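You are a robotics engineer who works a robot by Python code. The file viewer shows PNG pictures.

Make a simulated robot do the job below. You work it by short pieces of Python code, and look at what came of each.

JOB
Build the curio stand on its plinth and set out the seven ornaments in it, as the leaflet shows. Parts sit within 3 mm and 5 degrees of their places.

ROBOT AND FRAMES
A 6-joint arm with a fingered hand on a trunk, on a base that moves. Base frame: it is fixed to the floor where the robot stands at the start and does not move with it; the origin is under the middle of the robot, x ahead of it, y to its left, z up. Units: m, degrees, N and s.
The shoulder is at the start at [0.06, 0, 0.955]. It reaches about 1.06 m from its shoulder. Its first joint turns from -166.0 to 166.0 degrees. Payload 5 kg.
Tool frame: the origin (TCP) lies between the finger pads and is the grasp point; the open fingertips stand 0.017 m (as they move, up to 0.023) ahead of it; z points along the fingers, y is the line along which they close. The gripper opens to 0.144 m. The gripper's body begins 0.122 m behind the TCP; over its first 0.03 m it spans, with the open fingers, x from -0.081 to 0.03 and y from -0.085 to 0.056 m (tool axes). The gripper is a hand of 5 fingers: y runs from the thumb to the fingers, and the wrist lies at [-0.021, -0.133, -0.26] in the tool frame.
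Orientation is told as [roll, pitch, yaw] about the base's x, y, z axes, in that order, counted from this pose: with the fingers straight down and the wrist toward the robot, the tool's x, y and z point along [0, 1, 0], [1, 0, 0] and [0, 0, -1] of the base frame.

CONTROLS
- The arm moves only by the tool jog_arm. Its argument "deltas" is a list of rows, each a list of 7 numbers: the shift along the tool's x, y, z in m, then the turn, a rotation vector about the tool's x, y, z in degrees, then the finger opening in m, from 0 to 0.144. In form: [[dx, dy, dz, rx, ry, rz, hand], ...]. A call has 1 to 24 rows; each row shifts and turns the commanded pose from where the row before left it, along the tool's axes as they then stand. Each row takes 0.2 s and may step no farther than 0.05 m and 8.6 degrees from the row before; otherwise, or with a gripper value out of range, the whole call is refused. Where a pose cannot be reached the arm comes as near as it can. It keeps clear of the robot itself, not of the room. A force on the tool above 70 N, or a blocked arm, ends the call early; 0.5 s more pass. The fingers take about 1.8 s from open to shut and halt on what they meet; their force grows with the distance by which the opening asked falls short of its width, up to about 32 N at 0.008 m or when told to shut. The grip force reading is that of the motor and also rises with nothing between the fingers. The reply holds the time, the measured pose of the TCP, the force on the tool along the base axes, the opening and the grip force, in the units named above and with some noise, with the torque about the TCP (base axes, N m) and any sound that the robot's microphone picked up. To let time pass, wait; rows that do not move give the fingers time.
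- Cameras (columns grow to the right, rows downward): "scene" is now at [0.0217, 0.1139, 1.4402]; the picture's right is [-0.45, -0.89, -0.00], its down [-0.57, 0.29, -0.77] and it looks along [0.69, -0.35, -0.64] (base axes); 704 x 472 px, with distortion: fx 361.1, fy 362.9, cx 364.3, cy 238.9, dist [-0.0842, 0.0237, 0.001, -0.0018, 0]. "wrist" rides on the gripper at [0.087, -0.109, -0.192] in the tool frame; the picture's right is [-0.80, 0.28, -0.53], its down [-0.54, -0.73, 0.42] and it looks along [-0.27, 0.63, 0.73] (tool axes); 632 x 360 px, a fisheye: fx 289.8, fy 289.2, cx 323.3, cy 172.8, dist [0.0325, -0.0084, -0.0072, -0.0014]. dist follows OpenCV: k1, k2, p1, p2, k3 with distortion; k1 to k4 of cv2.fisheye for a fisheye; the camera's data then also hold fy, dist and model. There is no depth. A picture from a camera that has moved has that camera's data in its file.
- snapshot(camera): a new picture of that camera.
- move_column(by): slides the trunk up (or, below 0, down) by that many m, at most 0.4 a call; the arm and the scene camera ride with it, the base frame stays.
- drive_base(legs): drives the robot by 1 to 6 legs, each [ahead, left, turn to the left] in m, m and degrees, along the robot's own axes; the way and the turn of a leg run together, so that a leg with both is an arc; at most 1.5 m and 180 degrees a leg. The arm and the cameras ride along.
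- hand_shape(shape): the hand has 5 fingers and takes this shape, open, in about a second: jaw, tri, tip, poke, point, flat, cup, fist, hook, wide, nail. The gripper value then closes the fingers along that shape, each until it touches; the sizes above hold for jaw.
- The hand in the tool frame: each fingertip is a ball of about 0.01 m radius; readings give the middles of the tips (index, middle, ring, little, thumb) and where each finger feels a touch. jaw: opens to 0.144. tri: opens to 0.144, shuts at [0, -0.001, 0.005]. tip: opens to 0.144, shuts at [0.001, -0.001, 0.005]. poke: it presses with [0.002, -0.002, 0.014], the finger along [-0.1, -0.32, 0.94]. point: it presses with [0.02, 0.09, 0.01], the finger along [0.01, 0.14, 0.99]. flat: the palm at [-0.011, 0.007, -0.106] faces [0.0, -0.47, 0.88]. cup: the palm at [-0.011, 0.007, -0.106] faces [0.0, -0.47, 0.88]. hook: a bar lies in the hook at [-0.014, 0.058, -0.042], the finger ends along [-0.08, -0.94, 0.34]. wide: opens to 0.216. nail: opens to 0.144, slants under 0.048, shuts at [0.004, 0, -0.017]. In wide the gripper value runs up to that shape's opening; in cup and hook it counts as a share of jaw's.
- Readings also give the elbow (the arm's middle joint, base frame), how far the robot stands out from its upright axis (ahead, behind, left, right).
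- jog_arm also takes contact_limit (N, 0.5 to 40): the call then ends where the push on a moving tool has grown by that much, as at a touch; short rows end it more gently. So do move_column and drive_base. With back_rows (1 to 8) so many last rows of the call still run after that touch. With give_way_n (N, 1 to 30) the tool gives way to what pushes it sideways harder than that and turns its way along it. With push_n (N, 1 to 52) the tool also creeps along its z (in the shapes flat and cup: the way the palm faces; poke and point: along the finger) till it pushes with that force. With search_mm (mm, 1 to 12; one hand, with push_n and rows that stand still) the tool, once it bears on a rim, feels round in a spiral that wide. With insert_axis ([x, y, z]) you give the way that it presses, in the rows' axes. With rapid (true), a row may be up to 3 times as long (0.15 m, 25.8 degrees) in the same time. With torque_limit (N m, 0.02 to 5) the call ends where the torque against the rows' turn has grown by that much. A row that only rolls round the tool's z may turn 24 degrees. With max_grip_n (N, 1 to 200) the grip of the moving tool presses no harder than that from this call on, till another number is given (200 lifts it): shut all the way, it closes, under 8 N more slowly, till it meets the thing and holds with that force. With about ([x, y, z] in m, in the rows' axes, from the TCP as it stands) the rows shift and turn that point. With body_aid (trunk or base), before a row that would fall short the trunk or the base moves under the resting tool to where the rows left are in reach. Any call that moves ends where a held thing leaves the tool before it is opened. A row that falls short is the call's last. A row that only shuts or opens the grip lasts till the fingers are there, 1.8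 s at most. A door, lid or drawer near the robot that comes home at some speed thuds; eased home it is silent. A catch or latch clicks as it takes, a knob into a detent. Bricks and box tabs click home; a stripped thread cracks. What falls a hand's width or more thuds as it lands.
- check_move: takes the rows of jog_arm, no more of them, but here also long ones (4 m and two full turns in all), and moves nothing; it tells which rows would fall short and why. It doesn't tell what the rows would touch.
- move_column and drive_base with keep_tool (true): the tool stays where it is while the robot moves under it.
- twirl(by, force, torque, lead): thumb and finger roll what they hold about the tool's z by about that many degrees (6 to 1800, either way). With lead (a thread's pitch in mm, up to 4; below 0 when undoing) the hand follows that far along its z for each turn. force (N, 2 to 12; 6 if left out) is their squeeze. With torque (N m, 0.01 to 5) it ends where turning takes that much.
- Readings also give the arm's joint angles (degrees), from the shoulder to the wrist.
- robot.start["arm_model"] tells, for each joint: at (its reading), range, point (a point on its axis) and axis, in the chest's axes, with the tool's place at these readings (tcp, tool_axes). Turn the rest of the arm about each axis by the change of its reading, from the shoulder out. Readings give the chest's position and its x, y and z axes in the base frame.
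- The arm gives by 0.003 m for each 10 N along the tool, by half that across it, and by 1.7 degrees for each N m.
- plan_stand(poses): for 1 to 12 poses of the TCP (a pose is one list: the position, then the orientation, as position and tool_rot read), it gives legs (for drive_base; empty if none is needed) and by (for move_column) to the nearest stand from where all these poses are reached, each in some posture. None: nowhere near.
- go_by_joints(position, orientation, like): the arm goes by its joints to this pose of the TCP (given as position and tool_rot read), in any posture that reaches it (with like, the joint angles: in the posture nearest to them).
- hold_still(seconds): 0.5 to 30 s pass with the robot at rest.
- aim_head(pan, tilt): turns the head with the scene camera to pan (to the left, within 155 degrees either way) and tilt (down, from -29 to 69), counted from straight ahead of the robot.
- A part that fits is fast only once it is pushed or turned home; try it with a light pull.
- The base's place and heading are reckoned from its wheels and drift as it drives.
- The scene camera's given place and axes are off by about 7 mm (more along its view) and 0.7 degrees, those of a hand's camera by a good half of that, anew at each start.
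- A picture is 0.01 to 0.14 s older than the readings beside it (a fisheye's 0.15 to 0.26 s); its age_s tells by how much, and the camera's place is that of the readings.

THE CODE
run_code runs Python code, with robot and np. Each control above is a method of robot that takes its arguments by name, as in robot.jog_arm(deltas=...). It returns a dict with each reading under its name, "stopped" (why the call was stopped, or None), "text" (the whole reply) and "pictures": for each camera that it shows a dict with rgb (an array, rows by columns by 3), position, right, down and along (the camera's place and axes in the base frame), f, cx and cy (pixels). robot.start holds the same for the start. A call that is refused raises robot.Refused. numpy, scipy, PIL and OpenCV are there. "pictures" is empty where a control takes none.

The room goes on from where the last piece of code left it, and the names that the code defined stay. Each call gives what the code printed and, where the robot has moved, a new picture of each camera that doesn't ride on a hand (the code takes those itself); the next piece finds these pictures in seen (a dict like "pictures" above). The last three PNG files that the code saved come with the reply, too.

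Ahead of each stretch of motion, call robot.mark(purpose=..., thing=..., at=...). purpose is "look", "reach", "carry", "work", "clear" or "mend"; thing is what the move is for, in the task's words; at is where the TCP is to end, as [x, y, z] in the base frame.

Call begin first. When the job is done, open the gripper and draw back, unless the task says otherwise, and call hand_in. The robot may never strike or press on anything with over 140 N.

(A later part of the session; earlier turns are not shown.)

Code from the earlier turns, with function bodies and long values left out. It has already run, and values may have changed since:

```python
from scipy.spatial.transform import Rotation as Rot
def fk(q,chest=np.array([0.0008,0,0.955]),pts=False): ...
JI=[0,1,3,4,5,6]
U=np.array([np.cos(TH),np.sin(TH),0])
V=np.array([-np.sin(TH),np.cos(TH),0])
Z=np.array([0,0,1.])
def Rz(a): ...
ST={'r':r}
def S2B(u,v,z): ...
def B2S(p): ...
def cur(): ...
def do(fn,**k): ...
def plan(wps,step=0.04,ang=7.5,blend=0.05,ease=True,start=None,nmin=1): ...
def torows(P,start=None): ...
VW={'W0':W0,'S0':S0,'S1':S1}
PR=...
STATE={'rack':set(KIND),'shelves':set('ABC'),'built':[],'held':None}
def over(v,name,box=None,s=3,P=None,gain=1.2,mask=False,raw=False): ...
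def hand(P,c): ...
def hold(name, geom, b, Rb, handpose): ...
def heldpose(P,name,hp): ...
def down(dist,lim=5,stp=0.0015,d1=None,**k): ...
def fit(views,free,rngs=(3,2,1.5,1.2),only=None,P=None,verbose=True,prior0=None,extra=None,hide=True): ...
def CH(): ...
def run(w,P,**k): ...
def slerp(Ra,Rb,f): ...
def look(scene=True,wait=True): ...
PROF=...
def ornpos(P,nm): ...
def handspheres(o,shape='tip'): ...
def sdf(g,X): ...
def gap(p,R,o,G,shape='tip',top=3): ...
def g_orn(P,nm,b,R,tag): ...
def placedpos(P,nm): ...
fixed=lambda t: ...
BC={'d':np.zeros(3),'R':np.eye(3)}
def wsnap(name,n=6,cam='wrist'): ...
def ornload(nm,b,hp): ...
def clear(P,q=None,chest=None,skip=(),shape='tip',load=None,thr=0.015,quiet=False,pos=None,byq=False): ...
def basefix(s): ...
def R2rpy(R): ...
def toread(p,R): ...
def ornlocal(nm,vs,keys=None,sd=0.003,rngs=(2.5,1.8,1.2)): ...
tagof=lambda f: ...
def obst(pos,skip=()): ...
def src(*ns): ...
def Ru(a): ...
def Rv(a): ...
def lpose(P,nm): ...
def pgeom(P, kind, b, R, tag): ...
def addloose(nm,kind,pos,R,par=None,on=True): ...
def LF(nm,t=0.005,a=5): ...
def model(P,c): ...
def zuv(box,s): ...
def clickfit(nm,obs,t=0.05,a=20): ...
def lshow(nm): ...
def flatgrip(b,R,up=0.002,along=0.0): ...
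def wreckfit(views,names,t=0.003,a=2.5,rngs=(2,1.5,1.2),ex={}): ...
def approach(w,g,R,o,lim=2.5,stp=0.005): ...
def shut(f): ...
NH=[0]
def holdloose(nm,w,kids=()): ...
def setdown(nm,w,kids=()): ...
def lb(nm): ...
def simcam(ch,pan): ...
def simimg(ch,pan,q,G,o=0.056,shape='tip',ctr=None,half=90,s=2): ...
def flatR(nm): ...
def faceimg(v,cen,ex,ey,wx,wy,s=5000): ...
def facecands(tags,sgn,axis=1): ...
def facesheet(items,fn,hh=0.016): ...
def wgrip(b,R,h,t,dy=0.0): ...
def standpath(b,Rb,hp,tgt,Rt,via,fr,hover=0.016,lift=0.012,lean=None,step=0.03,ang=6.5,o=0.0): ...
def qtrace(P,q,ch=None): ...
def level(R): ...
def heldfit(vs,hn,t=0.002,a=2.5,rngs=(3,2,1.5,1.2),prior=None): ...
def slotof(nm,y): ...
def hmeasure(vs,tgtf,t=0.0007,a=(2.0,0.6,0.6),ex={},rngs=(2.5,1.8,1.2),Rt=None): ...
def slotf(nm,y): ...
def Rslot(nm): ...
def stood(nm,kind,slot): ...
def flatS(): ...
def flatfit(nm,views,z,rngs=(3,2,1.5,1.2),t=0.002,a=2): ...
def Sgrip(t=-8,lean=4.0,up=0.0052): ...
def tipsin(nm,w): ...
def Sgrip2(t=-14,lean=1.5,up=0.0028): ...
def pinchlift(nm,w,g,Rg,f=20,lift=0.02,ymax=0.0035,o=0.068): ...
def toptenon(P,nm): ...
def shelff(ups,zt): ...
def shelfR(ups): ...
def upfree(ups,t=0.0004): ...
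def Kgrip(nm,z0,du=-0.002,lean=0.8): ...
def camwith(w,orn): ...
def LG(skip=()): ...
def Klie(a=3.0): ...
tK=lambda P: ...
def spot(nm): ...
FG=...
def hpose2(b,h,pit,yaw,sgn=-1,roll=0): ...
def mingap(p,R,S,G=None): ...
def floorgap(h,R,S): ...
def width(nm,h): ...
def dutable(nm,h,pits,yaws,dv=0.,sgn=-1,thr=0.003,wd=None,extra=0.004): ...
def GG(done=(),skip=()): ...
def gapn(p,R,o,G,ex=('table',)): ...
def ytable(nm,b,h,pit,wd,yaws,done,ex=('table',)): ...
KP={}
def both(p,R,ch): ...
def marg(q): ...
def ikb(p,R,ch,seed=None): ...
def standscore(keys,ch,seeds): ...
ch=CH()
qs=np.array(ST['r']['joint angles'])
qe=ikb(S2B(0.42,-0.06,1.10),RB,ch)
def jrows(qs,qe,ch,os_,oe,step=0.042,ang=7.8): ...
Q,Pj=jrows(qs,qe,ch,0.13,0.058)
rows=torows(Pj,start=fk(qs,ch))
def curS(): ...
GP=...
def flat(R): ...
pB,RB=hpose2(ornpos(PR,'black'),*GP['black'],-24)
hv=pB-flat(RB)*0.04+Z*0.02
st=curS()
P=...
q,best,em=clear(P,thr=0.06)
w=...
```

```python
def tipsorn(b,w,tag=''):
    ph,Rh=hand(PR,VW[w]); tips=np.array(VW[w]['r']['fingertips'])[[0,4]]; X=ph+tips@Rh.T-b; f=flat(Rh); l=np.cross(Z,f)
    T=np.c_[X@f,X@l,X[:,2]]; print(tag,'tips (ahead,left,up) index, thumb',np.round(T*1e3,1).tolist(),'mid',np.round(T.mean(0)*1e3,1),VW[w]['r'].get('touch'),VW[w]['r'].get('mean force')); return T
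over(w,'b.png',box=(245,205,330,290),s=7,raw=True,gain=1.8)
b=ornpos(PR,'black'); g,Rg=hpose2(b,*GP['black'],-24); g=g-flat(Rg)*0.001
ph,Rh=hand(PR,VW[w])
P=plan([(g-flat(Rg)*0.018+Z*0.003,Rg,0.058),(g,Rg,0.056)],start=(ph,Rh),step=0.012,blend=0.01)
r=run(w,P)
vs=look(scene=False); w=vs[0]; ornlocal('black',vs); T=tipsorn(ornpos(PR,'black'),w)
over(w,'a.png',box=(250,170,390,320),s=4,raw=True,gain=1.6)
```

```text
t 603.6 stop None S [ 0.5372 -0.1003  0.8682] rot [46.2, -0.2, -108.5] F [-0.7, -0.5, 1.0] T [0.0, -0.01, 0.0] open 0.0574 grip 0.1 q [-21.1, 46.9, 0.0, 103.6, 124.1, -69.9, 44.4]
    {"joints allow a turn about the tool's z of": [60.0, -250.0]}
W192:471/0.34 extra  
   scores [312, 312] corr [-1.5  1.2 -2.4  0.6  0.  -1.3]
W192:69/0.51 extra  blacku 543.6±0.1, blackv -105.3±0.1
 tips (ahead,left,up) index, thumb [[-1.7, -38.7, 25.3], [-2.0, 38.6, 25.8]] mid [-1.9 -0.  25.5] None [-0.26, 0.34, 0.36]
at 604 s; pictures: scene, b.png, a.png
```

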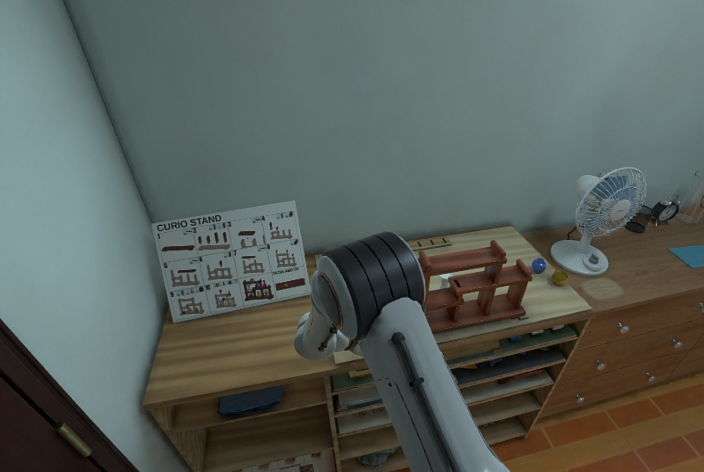

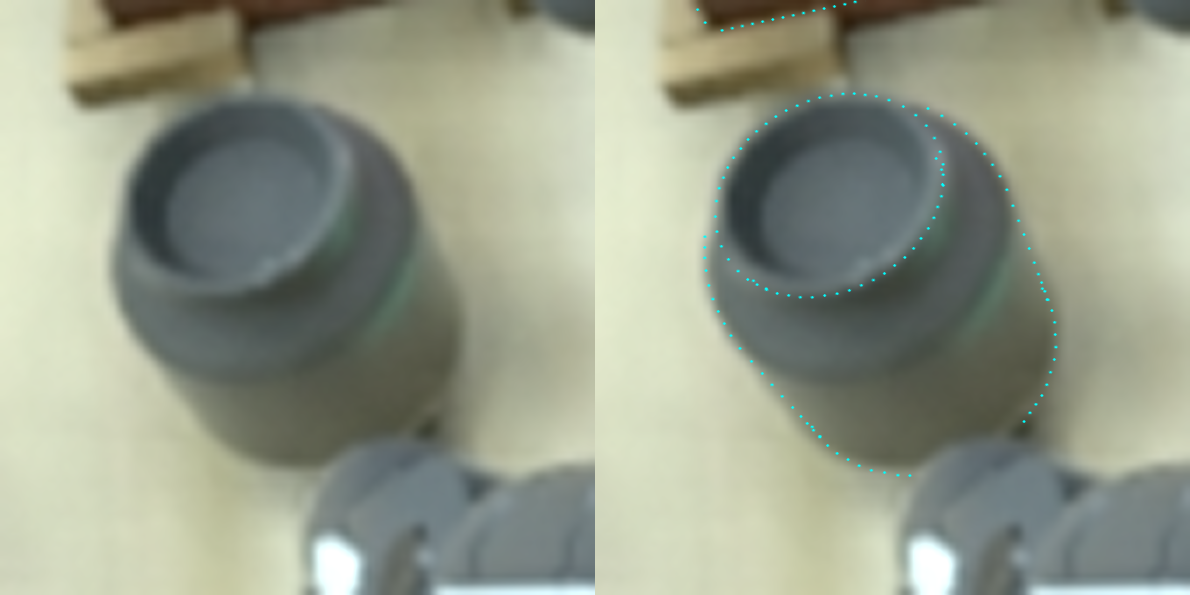

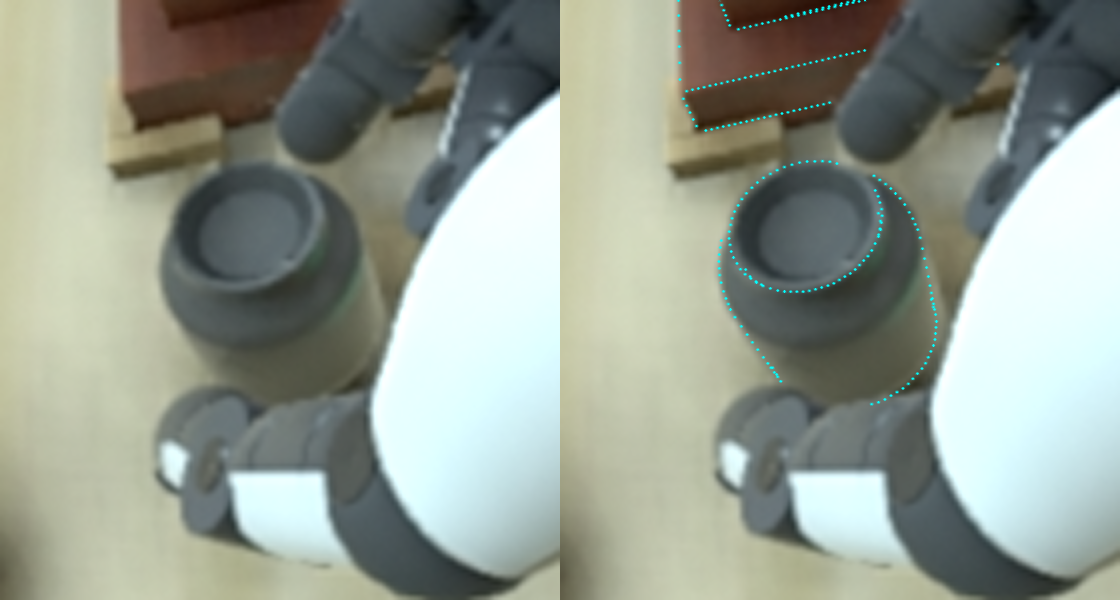

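```python
def ornshape(nm,vs,sd=0.0012):
    F={nm+'r%d'%i:sd for i in range(len(PROF[nm]))}; F[nm+'H']=0.001; F.update({nm+'u':0.002,nm+'v':0.002})
    fit(vs,F,rngs=(2,1.5,1.2),only=lambda t:t==nm)
def holdorn(nm,w):
    NH[0]+=1; hn='g%d'%NH[0]; geom=lambda P,b,R:g_orn(P,nm,b,R,'held')
    hold(hn,geom,ornpos(PR,nm),np.eye(3),hand(PR,VW[w])); STATE['mat']=set(STATE['mat'])-{nm}; ST['geom']=geom; return hn
def ornheld(vs,hn,t=0.0012,a=1.5):
    F={hn+'x':t,hn+'y':t,hn+'z':t*0.5,hn+'u_a':a,hn+'v_a':a}
    fit(vs,F,rngs=(2.5,1.8,1.2),only=lambda t:t.startswith('held'))
    w=[v for v in vs if v[0]=='W'][-1]; ph,Rh=hand(PR,VW[w]); b,Rb=heldpose(PR,hn,(ph,Rh))
    print('  base at',np.round(B2S(b)*1e3,1),'tilt (about u,v)',np.round(B2S(np.degrees(np.cross(Z,Rb[:,2])))[:2],1),'open',ST['r']['opening'],ST['r'].get('touch'),ST['r'].get('mean force')); tipsorn(b,w); return b,Rb
ornshape('black',['W186','S189','S190','W191','W192'])
T=tipsorn(ornpos(PR,'black'),w)
r=shut(8); hn=holdorn('black',w)
p,R=cur(); r=do(robot.jog_arm,deltas=torows([(p+Z*d,R,0.) for d in (0.003,0.011,0.022,0.03)]))
vs=look(scene=False); w=vs[0]; b,Rb=ornheld(vs,hn)
over(w,'a.png',box=(250,170,390,320),s=4,raw=True,gain=1.6)
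```

```text
W186:55/0.35 S189:59/0.14 S190:56/0.17 W191:65/0.35 W192:65/0.37 extra  blackr0 18.6±0.2, blackr1 20.9±0.1, blackr2 20.2±0.1, blackr3 20.5±0.1, blackr4 17.9±0.1, blackr5 15.5±0.3, blackr6 14.9±0.1, blackH 45.1±0.2, blacku 543.4±0.1, blackv -104.4±0.1
 tips (ahead,left,up) index, thumb [[-1.1, -39.4, 25.3], [-1.5, 37.9, 25.8]] mid [-1.3 -0.8 25.5] None [-0.26, 0.34, 0.36]
t 606.0 stop None S [ 0.537  -0.1003  0.8685] rot [46.3, -0.2, -108.5] F [0.2, -0.3, 0.8] T [-0.03, -0.02, 0.02] open 0.0358 grip 8.0 q [-21.1, 46.9, 0.0, 103.6, 124.1, -69.9, 44.5]
    {'mean force': [-0.02, 0.38, 0.03], 'touch': [[0.0015, 0.022, 0.0057], None, None, None, [0.0002, -0.0196, 0.005]], "joints allow a turn about the tool's z of": [60.0, -250.0]}
   tips [[0.0002, 0.0288, 0.0071], [-0.012, -0.0071, -0.0757], [-0.0352, -0.0101, -0.0872], [-0.0518, -0.0104, -0.0947], [-0.0002, -0.0291, 0.004]] [('touch', [[0.0015, 0.022, 0.0057], None, None, None, [0.0002, -0.0196, 0.005]])]
t 607.3 stop None S [ 0.5383 -0.0995  0.8984] rot [46.0, -0.1, -109.0] F [-0.3, 0.4, 0.4] T [-0.02, -0.02, 0.01] open 0.0352 grip 8.1 q [-21.1, 43.1, 0.0, 104.4, 126.7, -71.1, 41.5]
    {'touch': [[0.0015, 0.0219, 0.0058], None, None, None, [0.0, -0.0194, 0.0052]], "joints allow a turn about the tool's z of": [60.0, -250.0]}
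W193:451/0.37 extra  
   scores [301, 303] corr [-1.4  4.  -1.5  0.6  0.5 -1.5]
W193:42/0.30 extra  g17x -0.9±0.1, g17y -1.6±0.3, g17z -0.1±0.5, g17u_a 1.77±0.63, g17v_a 0.64±0.41
  base at [ 542.7 -104.7  870.7] tilt (about u,v) [1.9 0.5] open 0.0352 [[0.0009, 0.0223, 0.0054], None, None, None, [-0.0001, -0.0204, 0.0051]] [-0.21, -0.39, -0.58]
 tips (ahead,left,up) index, thumb [[1.5, -29.8, 24.3], [-1.1, 28.1, 26.0]] mid [ 0.2 -0.8 25.2] [[0.0009, 0.0223, 0.0054], None, None, None, [-0.0001, -0.0204, 0.0051]] [-0.21, -0.39, -0.58]
at 608 s; pictures: scene, a.png
```

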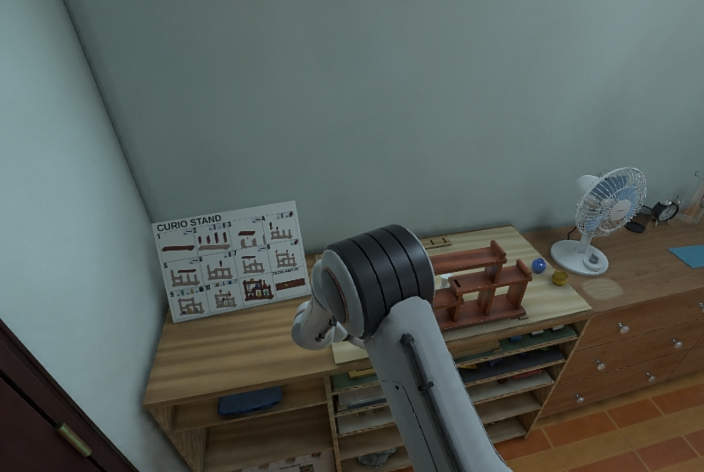

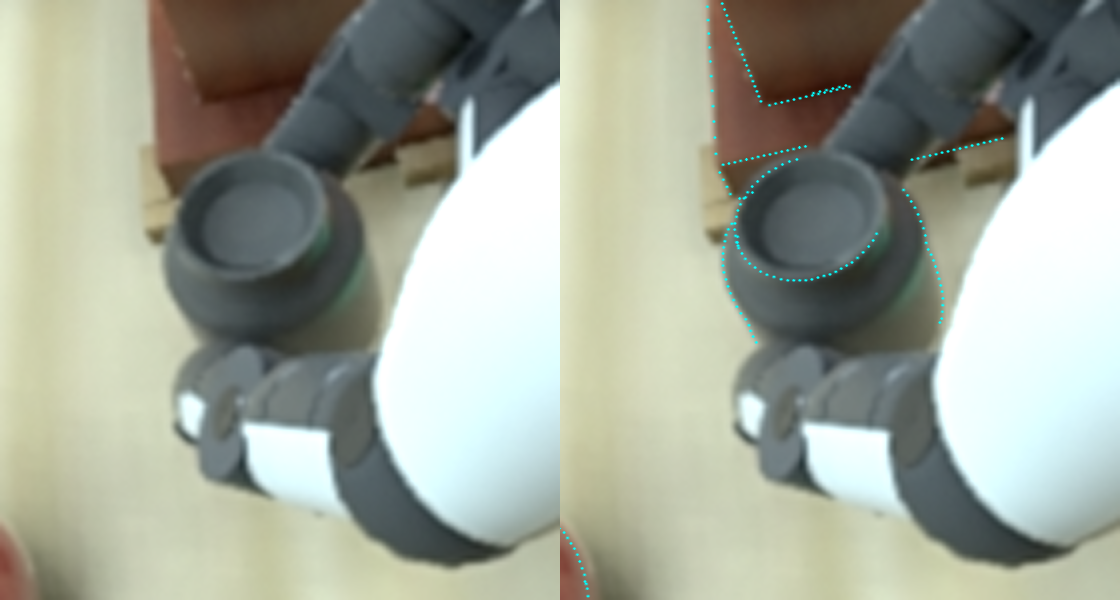

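```python
def ornpath(w,pts,yaws,step=0.03,blend=0.04,level=0.0,o=0.0):
    """pts: base positions of the ornament, yaws: hand yaw (stand frame) at each"""
    ph,Rh=hand(PR,VW[w]); b,Rb=heldpose(PR,STATE['hname'],(ph,Rh)); f=B2S(flat(Rh)); y0=np.degrees(np.arctan2(f[1],f[0])); wps=[]
    L=Rot.from_rotvec(-level*np.cross(Z,Rb[:,2])).as_matrix(); pb,py=b,y0
    for x,y in zip(pts,yaws):
        m=max(1,int(np.ceil(abs(y-py)/25)))
        for a in np.arange(1,m+1)/m:
            dR=Rz(py+(y-py)*a-y0)@L; wps.append((pb+(x-pb)*a+dR@(ph-b),dR@Rh,o))
        pb,py=x,y
    so=ST['o']; ST['o']=o; P=plan(wps,step=step,blend=blend,start=(ph,Rh)); ST['o']=so; return P
def ornclear(nm,w,P,o,thr=0.03,q=None):
    hp=hand(PR,VW[w]); b,Rb=heldpose(PR,STATE['hname'],hp)
    return clear([(p,R,o) for p,R,_ in P],q=q,load=ornload(nm,b,hp),thr=thr)
s=spot('black')
P=ornpath(w,[S2B(0.45,-0.115,0.88),S2B(0.44,-0.225,0.88),s-U*0.058+Z*0.007],[-18,3,3],level=0.4)
q,best,em=ornclear('black',w,P,0.038)
if em<1e-3 and min(v[0] for v in best.values())>0.005:
    robot.mark(purpose='carry',thing='black jar',at=[float(x) for x in P[-1][0]+U*0.022-Z*0.007])
    r=run(w,P)
    vs=look(); w=vs[0]; b,Rb=ornheld(vs,hn,t=0.0007,a=1); print(np.round(B2S(b-s)*1e3,1))
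    over(w,'a.png',s=2,gain=1.4); over(vs[1],'b.png',box=(370,240,570,380),s=5,gain=1.5)
```

```text
n 9 ik err 0.0000 q end [  7  30   0 134  53 -51  61] q4 108..139 q5 53..124 q6 -69..-51 q7 42..62 max step 16 | load/plinth 7@8, index/y2 20@8, thumb/y1 21@8, load/yC 23@8, thumb/plinth 24@8, index/plinth 25@8, index/yC 26@0
t 610.1 stop None S [ 0.4698 -0.2349  0.8986] rot [46.4, -0.7, -81.6] F [0.8, 0.4, -1.2] T [-0.03, 0.01, 0.01] open 0.0351 grip 8.0 q [6.2, 29.7, 0.0, 134.1, 53.2, -51.2, 60.9]
    {'touch': [[0.0019, 0.0215, 0.0078], None, None, None, [-0.0004, -0.02, 0.0042]], "joints allow a turn about the tool's z of": [60.0, -270.0]}
W194:1407/0.45 extra  
   scores [787, 794] corr [-2.6  2.   0.  -0.  -0.4 -1.7]
W194:55/0.53 S194:0/0.00 extra  g17x -0.6±0.1, g17y -2.3±0.3, g17z 0.2±0.3, g17u_a -0.28±0.51, g17v_a 0.71±0.40
  base at [ 475.7 -241.   871.9] tilt (about u,v) [-1.   0.3] open 0.0351 [[0.0004, 0.0222, 0.0067], None, None, None, [0.0002, -0.0194, 0.0046]] [0.22, -0.04, -0.84]
 tips (ahead,left,up) index, thumb [[0.8, -27.9, 24.3], [-2.0, 30.2, 25.1]] mid [-0.6  1.2 24.7] [[0.0004, 0.0222, 0.0067], None, None, None, [0.0002, -0.0194, 0.0046]] [0.22, -0.04, -0.84]
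[-56.9  -3.2   7.3]
at 611 s; pictures: scene, a.png, b.png
```

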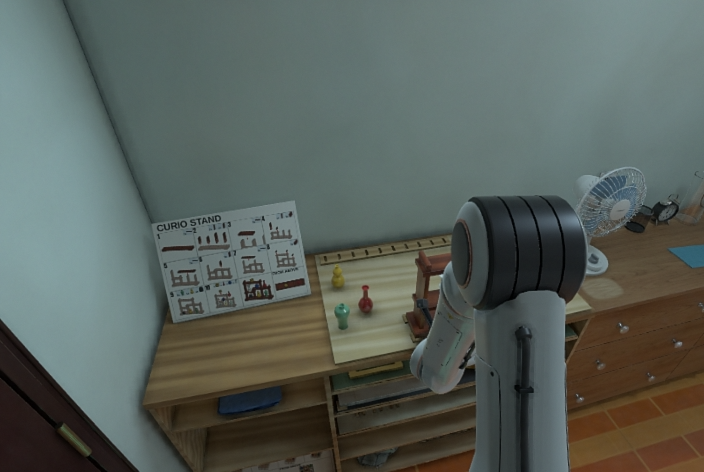

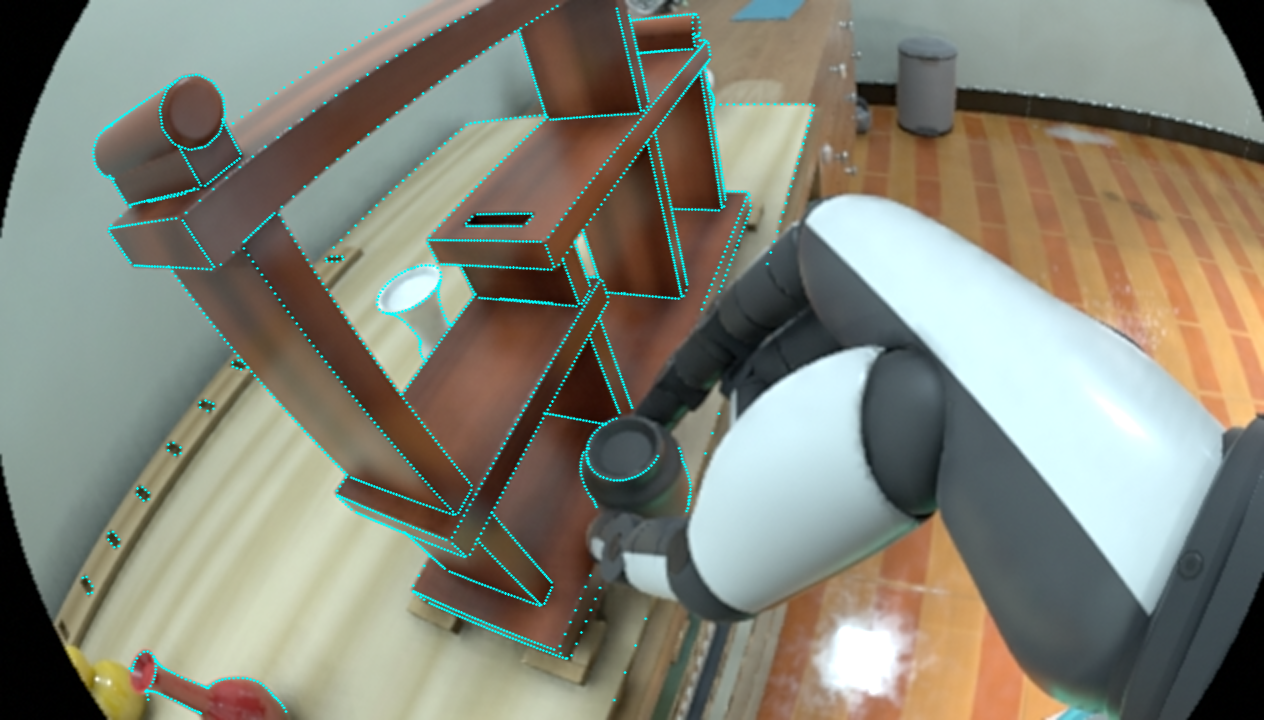

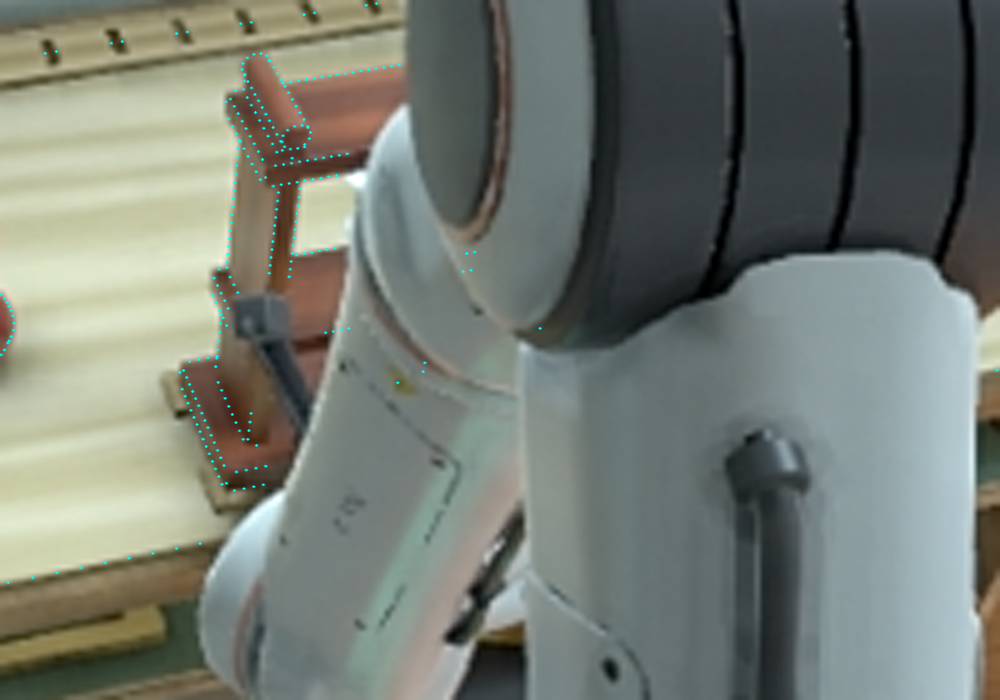

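```python
def heldto(w,tgt,yaw=None):
    ph,Rh=hand(PR,VW[w]); b,Rb=heldpose(PR,STATE['hname'],(ph,Rh)); f=B2S(flat(Rh)); y0=np.degrees(np.arctan2(f[1],f[0])); dR=Rz(0 if yaw is None else yaw-y0)
    return tgt+dR@(ph-b),dR@Rh
def sidegaps(p,R,o,G):
    nm,S=handspheres(o,'tip'); X=p+S[:,:3]@R.T; d=np.array([sdf(g,X)-S[:,3] for g in G]).min(0); nm=np.array(nm)
    return [round(1e3*d[np.char.startswith(nm,k)].min(),1) for k in ('thumb','index')]+[round(1e3*d[~(np.char.startswith(nm,'thumb')|np.char.startswith(nm,'index'))].min(),1)]
FG2=[g for g in FG if g[4] not in ('plinth','table')]
for du in (0.032,0.034,0.036):
    for yaw in (0,3,6):
        print(du,yaw,[ (dv,sidegaps(*heldto(w,s-U*du+V*dv*1e-3,yaw),0.044,FG2)) for dv in (-2,-1,0)])
print('plinth front',B2S(s)[0]-PR['PW']/2, 'camera gap',gap(*heldto(w,s-U*0.034,3),0.044,[g for g in FG if g[4] in('yA','yK1','yK1i','yU')]))
```

```text
0.032 0 [(-2, [np.float64(1.6), np.float64(1.1), np.float64(39.2)]), (-1, [np.float64(0.6), np.float64(1.9), np.float64(39.2)]), (0, [np.float64(-0.4), np.float64(2.6), np.float64(39.2)])]
0.032 3 [(-2, [np.float64(1.6), np.float64(-0.2), np.float64(37.8)]), (-1, [np.float64(0.6), np.float64(0.5), np.float64(37.8)]), (0, [np.float64(-0.4), np.float64(0.9), np.float64(37.8)])]
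0.032 6 [(-2, [np.float64(2.1), np.float64(-1.9), np.float64(36.2)]), (-1, [np.float64(1.2), np.float64(-1.5), np.float64(36.3)]), (0, [np.float64(0.3), np.float64(-1.0), np.float64(36.2)])]
0.034 0 [(-2, [np.float64(1.8), np.float64(2.7), np.float64(41.1)]), (-1, [np.float64(0.8), np.float64(3.3), np.float64(41.1)]), (0, [np.float64(-0.2), np.float64(4.0), np.float64(41.1)])]
0.034 3 [(-2, [np.float64(2.2), np.float64(1.2), np.float64(39.7)]), (-1, [np.float64(1.3), np.float64(1.9), np.float64(39.7)]), (0, [np.float64(0.4), np.float64(2.6), np.float64(39.7)])]
0.034 6 [(-2, [np.float64(3.0), np.float64(-0.1), np.float64(38.1)]), (-1, [np.float64(2.2), np.float64(0.3), np.float64(38.1)]), (0, [np.float64(1.4), np.float64(0.7), np.float64(38.1)])]
0.036 0 [(-2, [np.float64(2.4), np.float64(3.6), np.float64(43.0)]), (-1, [np.float64(1.5), np.float64(4.5), np.float64(43.0)]), (0, [np.float64(0.6), np.float64(5.5), np.float64(43.0)])]
0.036 3 [(-2, [np.float64(3.1), np.float64(2.7), np.float64(41.6)]), (-1, [np.float64(2.3), np.float64(3.3), np.float64(41.6)]), (0, [np.float64(1.5), np.float64(4.0), np.float64(41.6)])]
0.036 6 [(-2, [np.float64(4.2), np.float64(1.3), np.float64(40.1)]), (-1, [np.float64(3.5), np.float64(2.0), np.float64(40.0)]), (0, [np.float64(2.8), np.float64(2.6), np.float64(40.0)])]
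plinth front 0.4908031367639497 camera gap [(np.float64(37.0), 'thumb', 'yU'), (np.float64(84.6), 'cam', 'yA'), (np.float64(89.2), 'cam', 'yK1')]
at 611 s; pictures: none, as the robot has not moved
```

```python
tg=s-U*0.035-V*0.002
g,Rg=heldto(w,tg+Z*0.004,2)
r=approach(w,g,Rg,0.0,lim=2.5,stp=0.005)
vs=look(scene=False); w=vs[0]; b,Rb=ornheld(vs,hn,t=0.0005,a=0.7); print(np.round(B2S(b-s)*1e3,1), sidegaps(*hand(PR,VW[w]),0.044,FG2))
over(w,'a.png',box=(230,150,390,340),s=4,raw=True,gain=1.7)
```

```text
t 612.0 stop None S [ 0.4923 -0.2338  0.8975] rot [46.4, -0.8, -82.1] F [0.1, 0.8, -0.8] T [0.01, 0.01, -0.03] open 0.0351 grip 8.4 q [4.8, 31.8, 0.0, 130.1, 56.7, -50.1, 58.0]
    {'touch': [[0.0, 0.0219, 0.0074], None, None, None, [-0.0002, -0.02, 0.0052]], "joints allow a turn about the tool's z of": [60.0, -270.0]}
W195:1323/0.43 extra  
   scores [744, 744] corr [-3.4  1.   1.3 -0.2  0.  -1.6]
W195:47/0.46 extra  g17x -0.9±0.1, g17y -2.4±0.3, g17z 0.2±0.2, g17u_a -0.69±0.52, g17v_a 1.11±0.38
  base at [ 497.7 -239.2  869.7] tilt (about u,v) [-1.6  0.6] open 0.0351 [[0.0, 0.0215, 0.0076], None, None, None, [0.0002, -0.0201, 0.0051]] [-0.14, -0.1, -0.36]
 tips (ahead,left,up) index, thumb [[1.2, -27.5, 24.3], [-1.7, 30.7, 25.1]] mid [-0.2  1.6 24.7] [[0.0, 0.0215, 0.0076], None, None, None, [0.0002, -0.0201, 0.0051]] [-0.14, -0.1, -0.36]
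[-34.9  -1.4   5. ] [np.float64(1.2), np.float64(2.7), np.float64(39.3)]
at 613 s; pictures: scene, a.png
```

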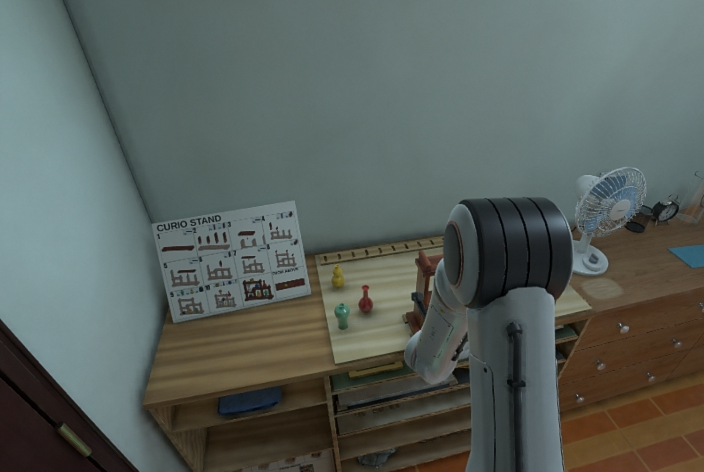

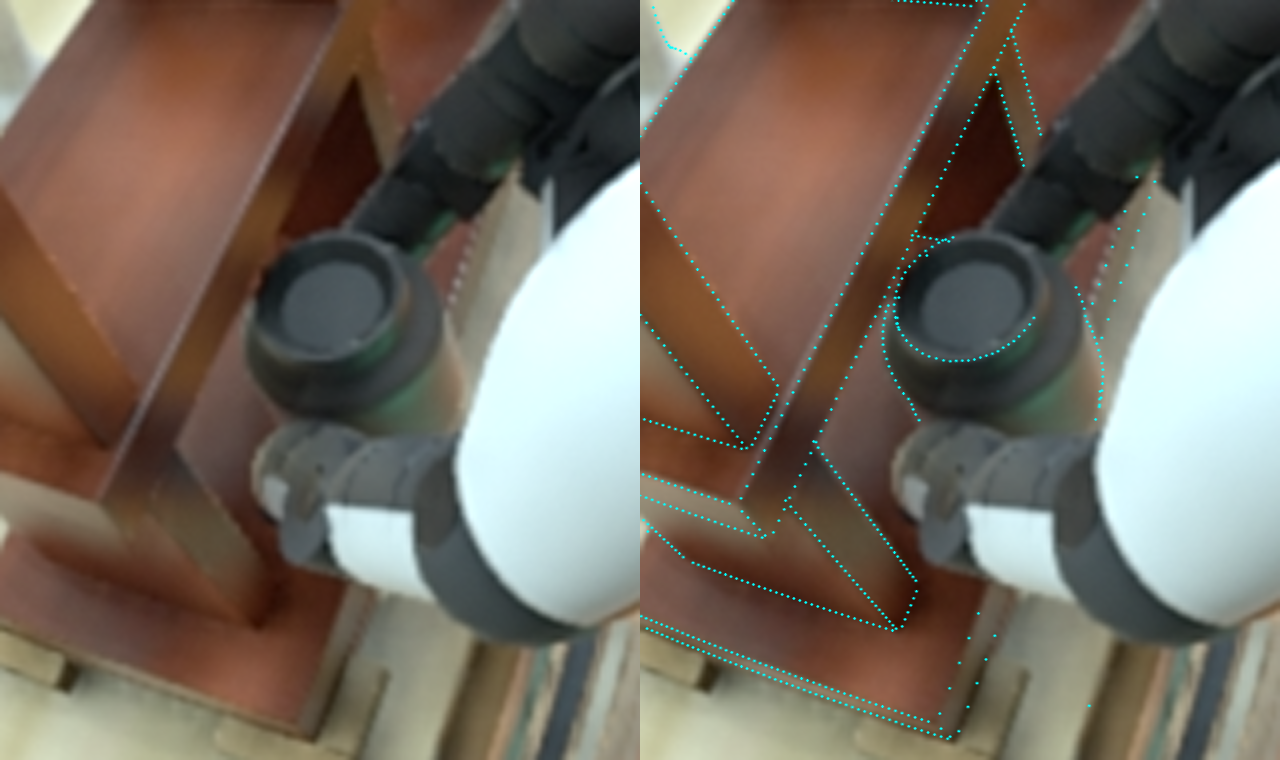

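```python
r=down(0.008,lim=2.0,stp=0.0015,d1=(0,-0.0007,0))
vs=look(scene=False); w=vs[0]; b,Rb=ornheld(vs,hn,t=0.0005,a=0.7); print(np.round(B2S(b-s)*1e3,1), sidegaps(*hand(PR,VW[w]),0.044,FG2))
```

```text
t 614.4 stop stopped in row 7: the force on the tool changed by as much as was asked; the commanded pose now lies on the row's line, as far along as the tool got S [ 0.4913 -0.235   0.8924] rot [46.4, -0.9, -82.1] F [-0.8, -0.7, 0.2] T [0.02, -0.01, -0.02] open 0.0351 grip 7.7 q [5.1, 32.6, 0.0, 130.1, 55.9, -50.7, 59.0]
    {'touch': [[0.0012, 0.022, 0.0072], None, None, None, [-0.0002, -0.0196, 0.005]], "joints allow a turn about the tool's z of": [60.0, -270.0], 'stopped in row 7': "the force on the tool changed by as much as was asked; the commanded pose now lies on the row's line, as far along as the tool got"}
    moved [-0.5  0.4 -4.4]
W196:1319/0.44 extra  
   scores [748, 749] corr [-2.6  3.5  1.1 -0.1 -0.2 -1.2]
W196:47/0.50 extra  g17x -0.9±0.1, g17y -2.9±0.2, g17z 0.3±0.2, g17u_a -1.15±0.51, g17v_a 1.04±0.41
  base at [ 496.8 -240.9  864.8] tilt (about u,v) [-2.   0.3] open 0.0351 [[0.0009, 0.022, 0.0073], None, None, None, [-0.0005, -0.02, 0.0044]] [-0.41, -0.61, 0.51]
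 tips (ahead,left,up) index, thumb [[0.9, -26.9, 24.2], [-2.5, 31.0, 26.0]] mid [-0.8  2.1 25.1] [[0.0009, 0.022, 0.0073], None, None, None, [-0.0005, -0.02, 0.0044]] [-0.41, -0.61, 0.51]
[-35.8  -3.    0.2] [np.float64(2.7), np.float64(3.0), np.float64(41.8)]
at 615 s; pictures: scene
```

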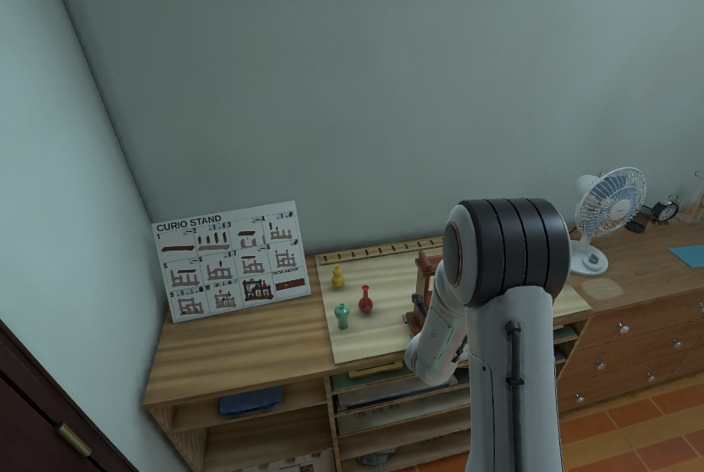

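```python
p,R=cur()
r=do(robot.jog_arm,deltas=torows([(p+U*0.0018,R,0.),(p+U*0.0018,R,0.),(p+U*0.0018,R,0.044)])); ST['o']=0.044
def placeorn(nm,b):
    STATE['held']=None; STATE['placed']=set(STATE['placed'])|{nm}; PR[nm+'x']=PR[nm+'y']=0.; d=B2S(b-placedpos(PR,nm)); PR[nm+'x'],PR[nm+'y']=float(d[0]),float(d[1])
def ornoff(nm): return B2S(placedpos(PR,nm)-spot(nm))
placeorn('black',b+U*0.0015+V*0.001)
vs=look(scene=False); w=vs[0]; ornlocal('black',vs); print(np.round(ornoff('black')*1e3,1),ST['r']['opening']); T=tipsorn(placedpos(PR,'black'),w)
over(w,'a.png',box=(230,150,390,340),s=4,raw=True,gain=1.7)
```

```text
t 616.6 stop None S [ 0.4923 -0.2348  0.8923] rot [46.4, -0.9, -82.1] F [0.0, 0.9, -0.3] T [0.0, 0.02, 0.0] open 0.0443 grip 0.0 q [5.0, 32.8, 0.0, 129.8, 56.1, -50.7, 58.9]
    {'mean force': [-0.12, -0.03, -0.03], "joints allow a turn about the tool's z of": [60.0, -270.0]}
W197:1316/0.45 extra  
   scores [742, 741] corr [-2.   3.2  0.5 -0.1 -0.6 -1. ]
W197:52/0.72 extra  blackx -33.4±0.1, blacky -2.2±0.2
[-33.5  -1.7  -0.6] 0.0439
 tips (ahead,left,up) index, thumb [[-0.2, -32.0, 24.4], [-2.7, 35.0, 25.2]] mid [-1.5  1.5 24.8] None [-0.4, 0.02, -0.02]
at 617 s; pictures: scene, a.png
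```

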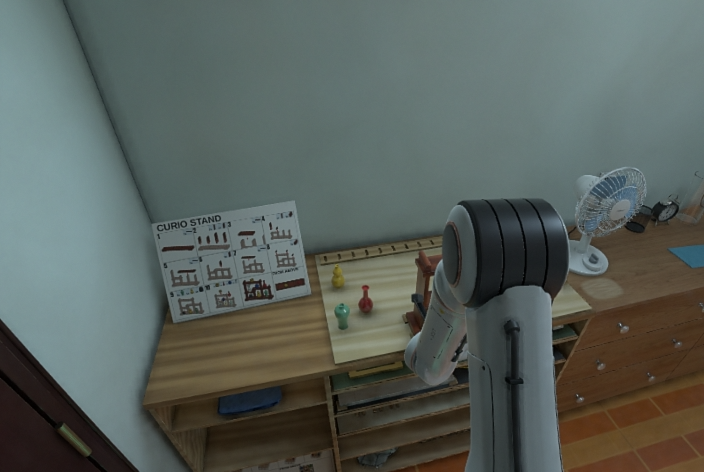

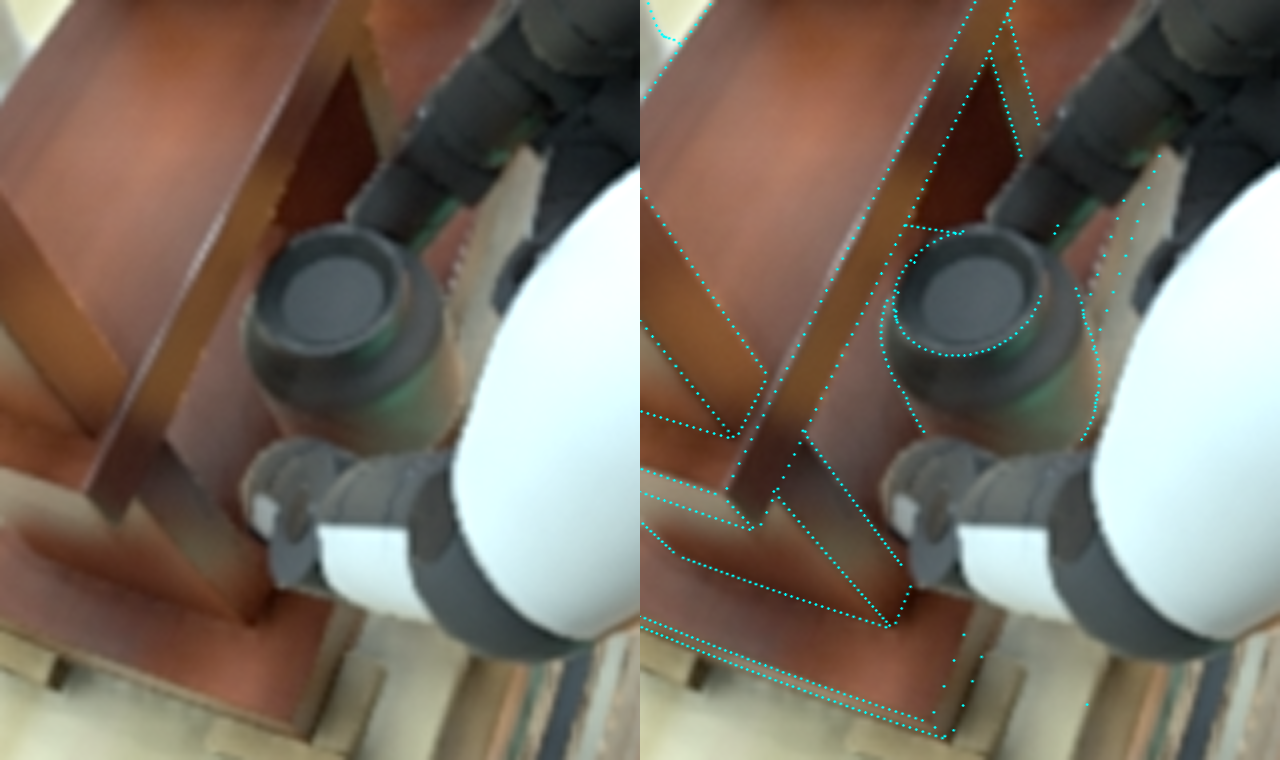

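```python
def vcentre(w,rr):
    ph,Rh=hand(PR,VW[w]); X=ph+np.array(VW[w]['r']['fingertips'])[[0,4]]@Rh.T; m=X.mean(0); d=X[1]-X[0]; d[2]=0; hw=np.linalg.norm(d)/2; n=np.cross(d/(2*hw),Z)
    return m+n*np.sqrt(rr**2-hw**2),hw,m[2]
def tofork(nm,w,h,pit,yaw,o,back=0.031,lat=0.0,dry=False):
    b=placedpos(PR,nm); ph,Rh=hand(PR,VW[w]); f=flat(Rh); g,Rg=hpose2(b,h,pit,yaw); g=g-flat(Rg)*back+np.cross(Z,flat(Rg))*lat; o0=ST['o']
    mid=ph-f*back*0.9
    P=[(ph-f*back*0.12,Rh,o0),(ph-f*back*0.45,Rh,o0)]+plan([(mid,Rh,o0),(g,Rg,o)],start=(ph-f*back*0.45,Rh),step=0.009,ang=4,blend=0.004,ease=False)+[(g,Rg,o)]
    q,best,em=clear(P,thr=0.012)
    if not dry: run(w,P)
    return P
robot.mark(purpose='work',thing='black jar',at=[float(x) for x in spot('black')-U*0.027+Z*0.024])
P=tofork('black',w,0.021,46,0,0.016,dry=True); print([(np.round(B2S(p-placedpos(PR,'black'))*1e3).tolist(),round(o,3)) for p,R,o in P])
gE,RE=hpose2(spot('black')-U*0.0236,0.021,46,0); clear([(gE,RE,0.016)],thr=0.03,skip=('black',))
```

```text
n 6 ik err 0.0000 q end [  5  31   0 134  57 -52  61] q4 130..133 q5 53..57 q6 -52..-50 q7 58..61 max step 4 | index/black 1@0, thumb/y1 4@0, index/y2 4@0, thumb/black 5@4, thumb/plinth 11@0
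[([-9.0, 0.0, 29.0], 0.044), ([-19.0, 0.0, 29.0], 0.044), ([-25.0, -0.0, 29.0], np.float64(0.044)), ([-32.0, -0.0, 29.0], np.float64(0.043)), ([-35.0, -1.0, 24.0], np.float64(0.016)), ([-35.0, -1.0, 24.0], 0.016)]
n 1 ik err 0.0000 q end [  4  34   0 127  61 -49  56] q4 126..126 q5 61..61 q6 -49..-49 q7 55..55 max step 0 | index/y2 4@0, thumb/y1 7@0, thumb/plinth 7@0, index/plinth 10@0, index/yC 13@0, thumb/yC 18@0, index/yS 22@0, thumb/y1b 23@0, index/y2b 25@0, index/y2t 26@0, thumb/yU 29@0
at 617 s; pictures: none, as the robot has not moved
```

```python
gE,RE=hpose2(spot('black')-U*0.0257,0.021,46,-2); clear([(gE,RE,0.010)],thr=0.02,skip=('black',))
P=tofork('black',w,0.021,46,-2,0.010,back=0.032)
vs=look(scene=False); w=vs[0]; ornlocal('black',vs); print(np.round(ornoff('black')*1e3,1),ST['r']['opening']); T=tipsorn(placedpos(PR,'black'),w)
c,hw,z=vcentre(w,0.030); print(np.round(B2S(c-spot('black'))*1e3,1),hw)
over(w,'a.png',box=(210,130,390,340),s=3,raw=True,gain=1.7)
```

```text
n 1 ik err 0.0000 q end [  3  34   0 126  65 -50  55] q4 126..126 q5 65..65 q6 -49..-49 q7 54..54 max step 0 | thumb/plinth 7@0, index/y2 9@0, thumb/y1 10@0, index/plinth 10@0, index/yC 16@0, thumb/yC 19@0
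n 6 ik err 0.0000 q end [  4  32   0 133  62 -53  60] q4 130..134 q5 53..61 q6 -52..-50 q7 59..61 max step 6 | index/black 1@0, thumb/black 4@4, thumb/y1 4@0, index/y2 4@0, thumb/plinth 11@0
t 618.8 stop None S [ 0.4629 -0.2371  0.888 ] rot [46.5, -0.4, -86.5] F [-0.6, -1.0, -0.6] T [0.04, 0.0, 0.03] open 0.0189 grip 4.9 q [3.6, 31.9, 0.0, 133.3, 61.7, -53.8, 61.2]
    {"joints allow a turn about the tool's z of": [70.0, -260.0]}
W198:1365/0.46 extra  
   scores [769, 772] corr [-1.9  1.5  0.1 -0.9 -0.8 -0.6]
W198:62/0.74 extra  blackx -33.2±0.1, blacky -2.8±0.2
[-33.3  -2.4  -0.6] 0.0107
 tips (ahead,left,up) index, thumb [[-30.1, -15.6, 20.3], [-32.4, 14.0, 20.8]] mid [-31.3  -0.8  20.5] None [-0.03, -0.17, 0.22]
[-38.6  -0.9  19.9] 0.014841890946861334
at 619 s; pictures: scene, a.png
```

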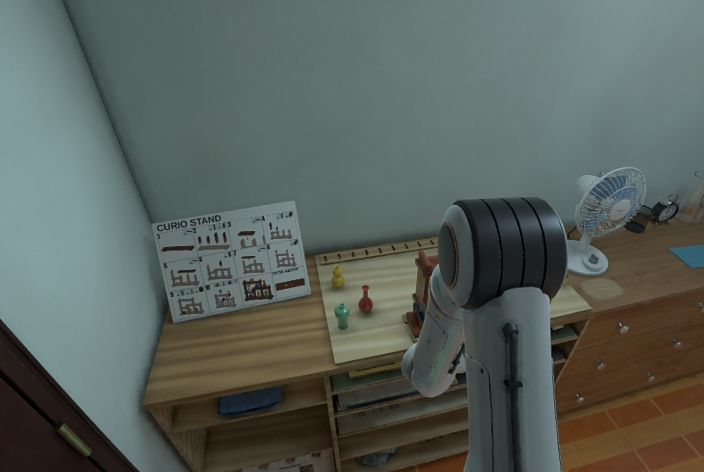

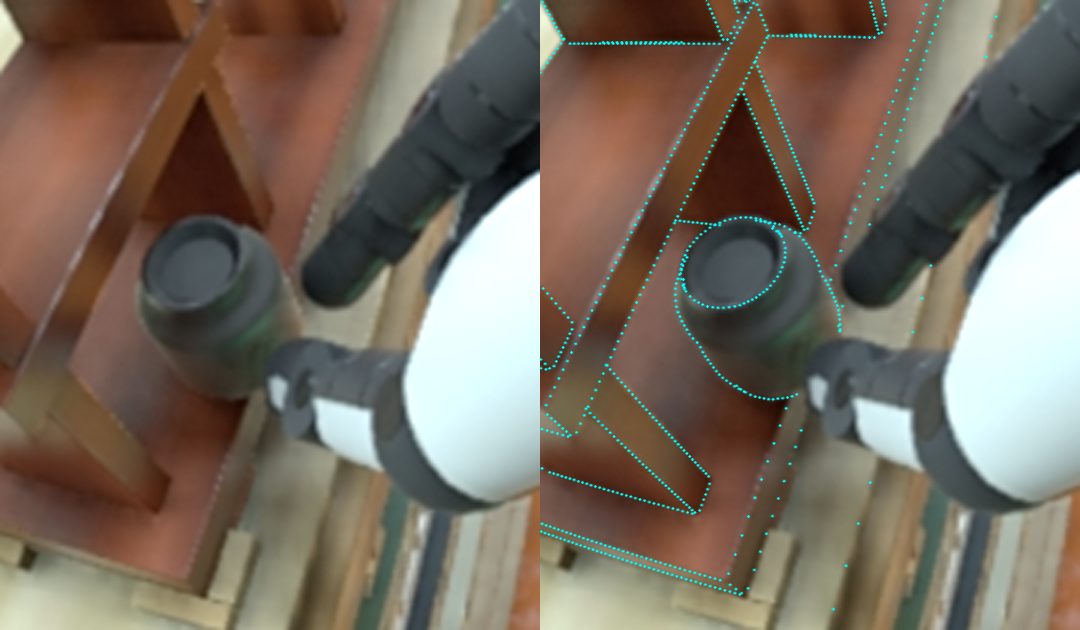

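```python
def pushby(d,lim=4,stp=0.005):
    p,R=cur(); n=max(2,int(np.ceil(np.linalg.norm(d)/stp)))
    return do(robot.jog_arm,deltas=torows([(p+d*i/n,R,ST['o']) for i in range(1,n+1)]),contact_limit=lim)
r=pushby(S2B(0.0315,0.0007,0))
PR['blackx']+=0.026; PR['blacky']+=0.0015
vs=look(scene=False); w=vs[0]; ornlocal('black',vs); print(np.round(ornoff('black')*1e3,1),ST['r']['opening']); T=tipsorn(placedpos(PR,'black'),w)
c,hw,z=vcentre(w,0.030); print(np.round(B2S(c-spot('black'))*1e3,1),hw)
over(w,'a.png',box=(230,160,360,310),s=4,raw=True,gain=2.0)
```

```text
t 621.1 stop None S [ 0.4946 -0.2352  0.8865] rot [46.5, -0.4, -86.5] F [0.3, 0.7, -0.5] T [-0.01, 0.05, 0.0] open 0.0095 grip 0.1 q [2.7, 34.1, 0.0, 127.9, 64.4, -51.5, 56.9]
    {"joints allow a turn about the tool's z of": [60.0, -260.0]}
W199:1315/0.44 extra  
   scores [733, 733] corr [-3.3  3.1 -0.8 -0.4 -1.  -1. ]
W199:23/0.26 extra  blackx -5.3±0.3, blacky -1.5±0.4
[-5.4 -1.  -0.6] 0.0095
 tips (ahead,left,up) index, thumb [[-25.9, -16.4, 20.7], [-28.2, 16.1, 21.1]] mid [-27.   -0.2  20.9] None [-0.19, 0.1, -0.05]
[-7.3  0.7 20.3] 0.016287969134241683
at 622 s; pictures: scene, a.png
```

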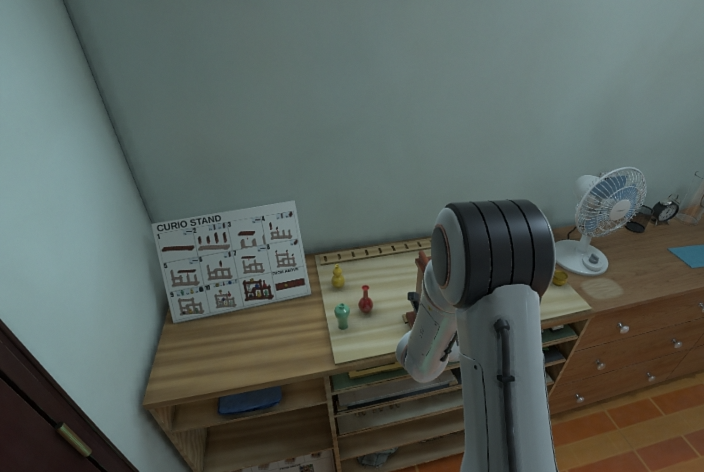

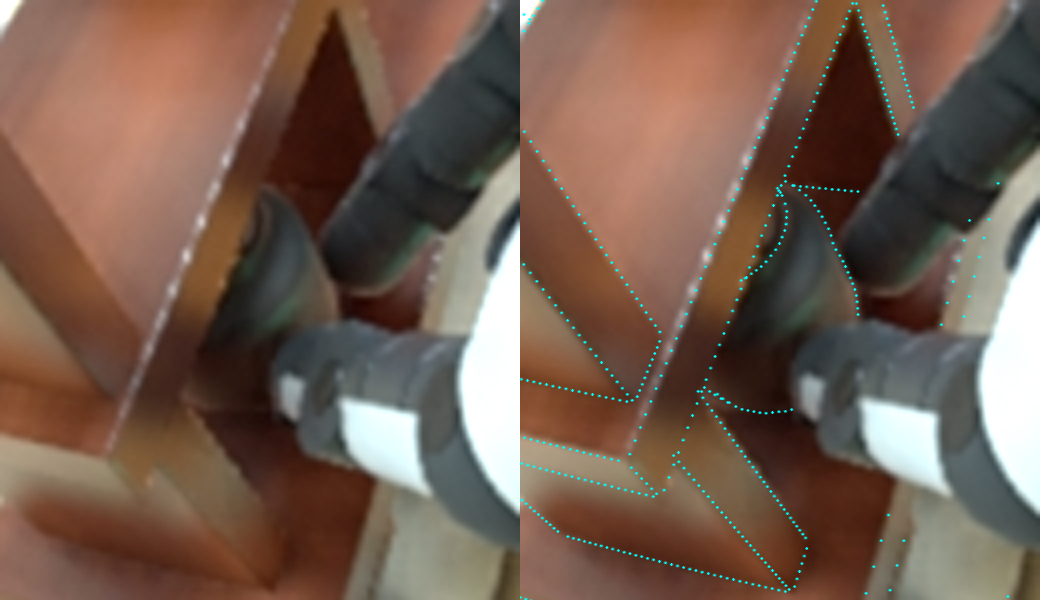

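```python
r=pushby(S2B(0.0054,0.0003,0),stp=0.003)
PR['blackx']+=0.0054; PR['blacky']+=0.0003
vs=look(scene=False); w=vs[0]; ornlocal('black',vs); print(np.round(ornoff('black')*1e3,1),ST['r']['opening']); T=tipsorn(placedpos(PR,'black'),w)
c,hw,z=vcentre(w,0.030); print(np.round(B2S(c-spot('black'))*1e3,1),hw)
over(w,'a.png',box=(230,160,360,310),s=4,raw=True,gain=2.0)
```

```text
t 622.4 stop None S [ 0.5014 -0.2351  0.8875] rot [46.6, -0.4, -86.5] F [-0.5, 0.3, -0.8] T [-0.02, 0.05, -0.02] open 0.0095 grip 0.1 q [2.5, 34.6, 0.0, 126.9, 64.9, -51.2, 56.3]
    {"joints allow a turn about the tool's z of": [60.0, -260.0]}
W200:1290/0.42 extra  
   scores [724, 726] corr [-3.7  0.9  1.4 -0.1 -0.1  1. ]
W200:8/0.12 extra  blackx 0.4±0.6, blacky -1.2±0.9
[ 0.2 -0.8 -0.6] 0.0095
 tips (ahead,left,up) index, thumb [[-25.5, -16.9, 20.3], [-27.8, 15.6, 20.6]] mid [-26.6  -0.6  20.5] None [-0.28, -0.01, -0.15]
[-1.2  0.5 19.9] 0.016287949664582253
at 623 s; pictures: scene, a.png
```

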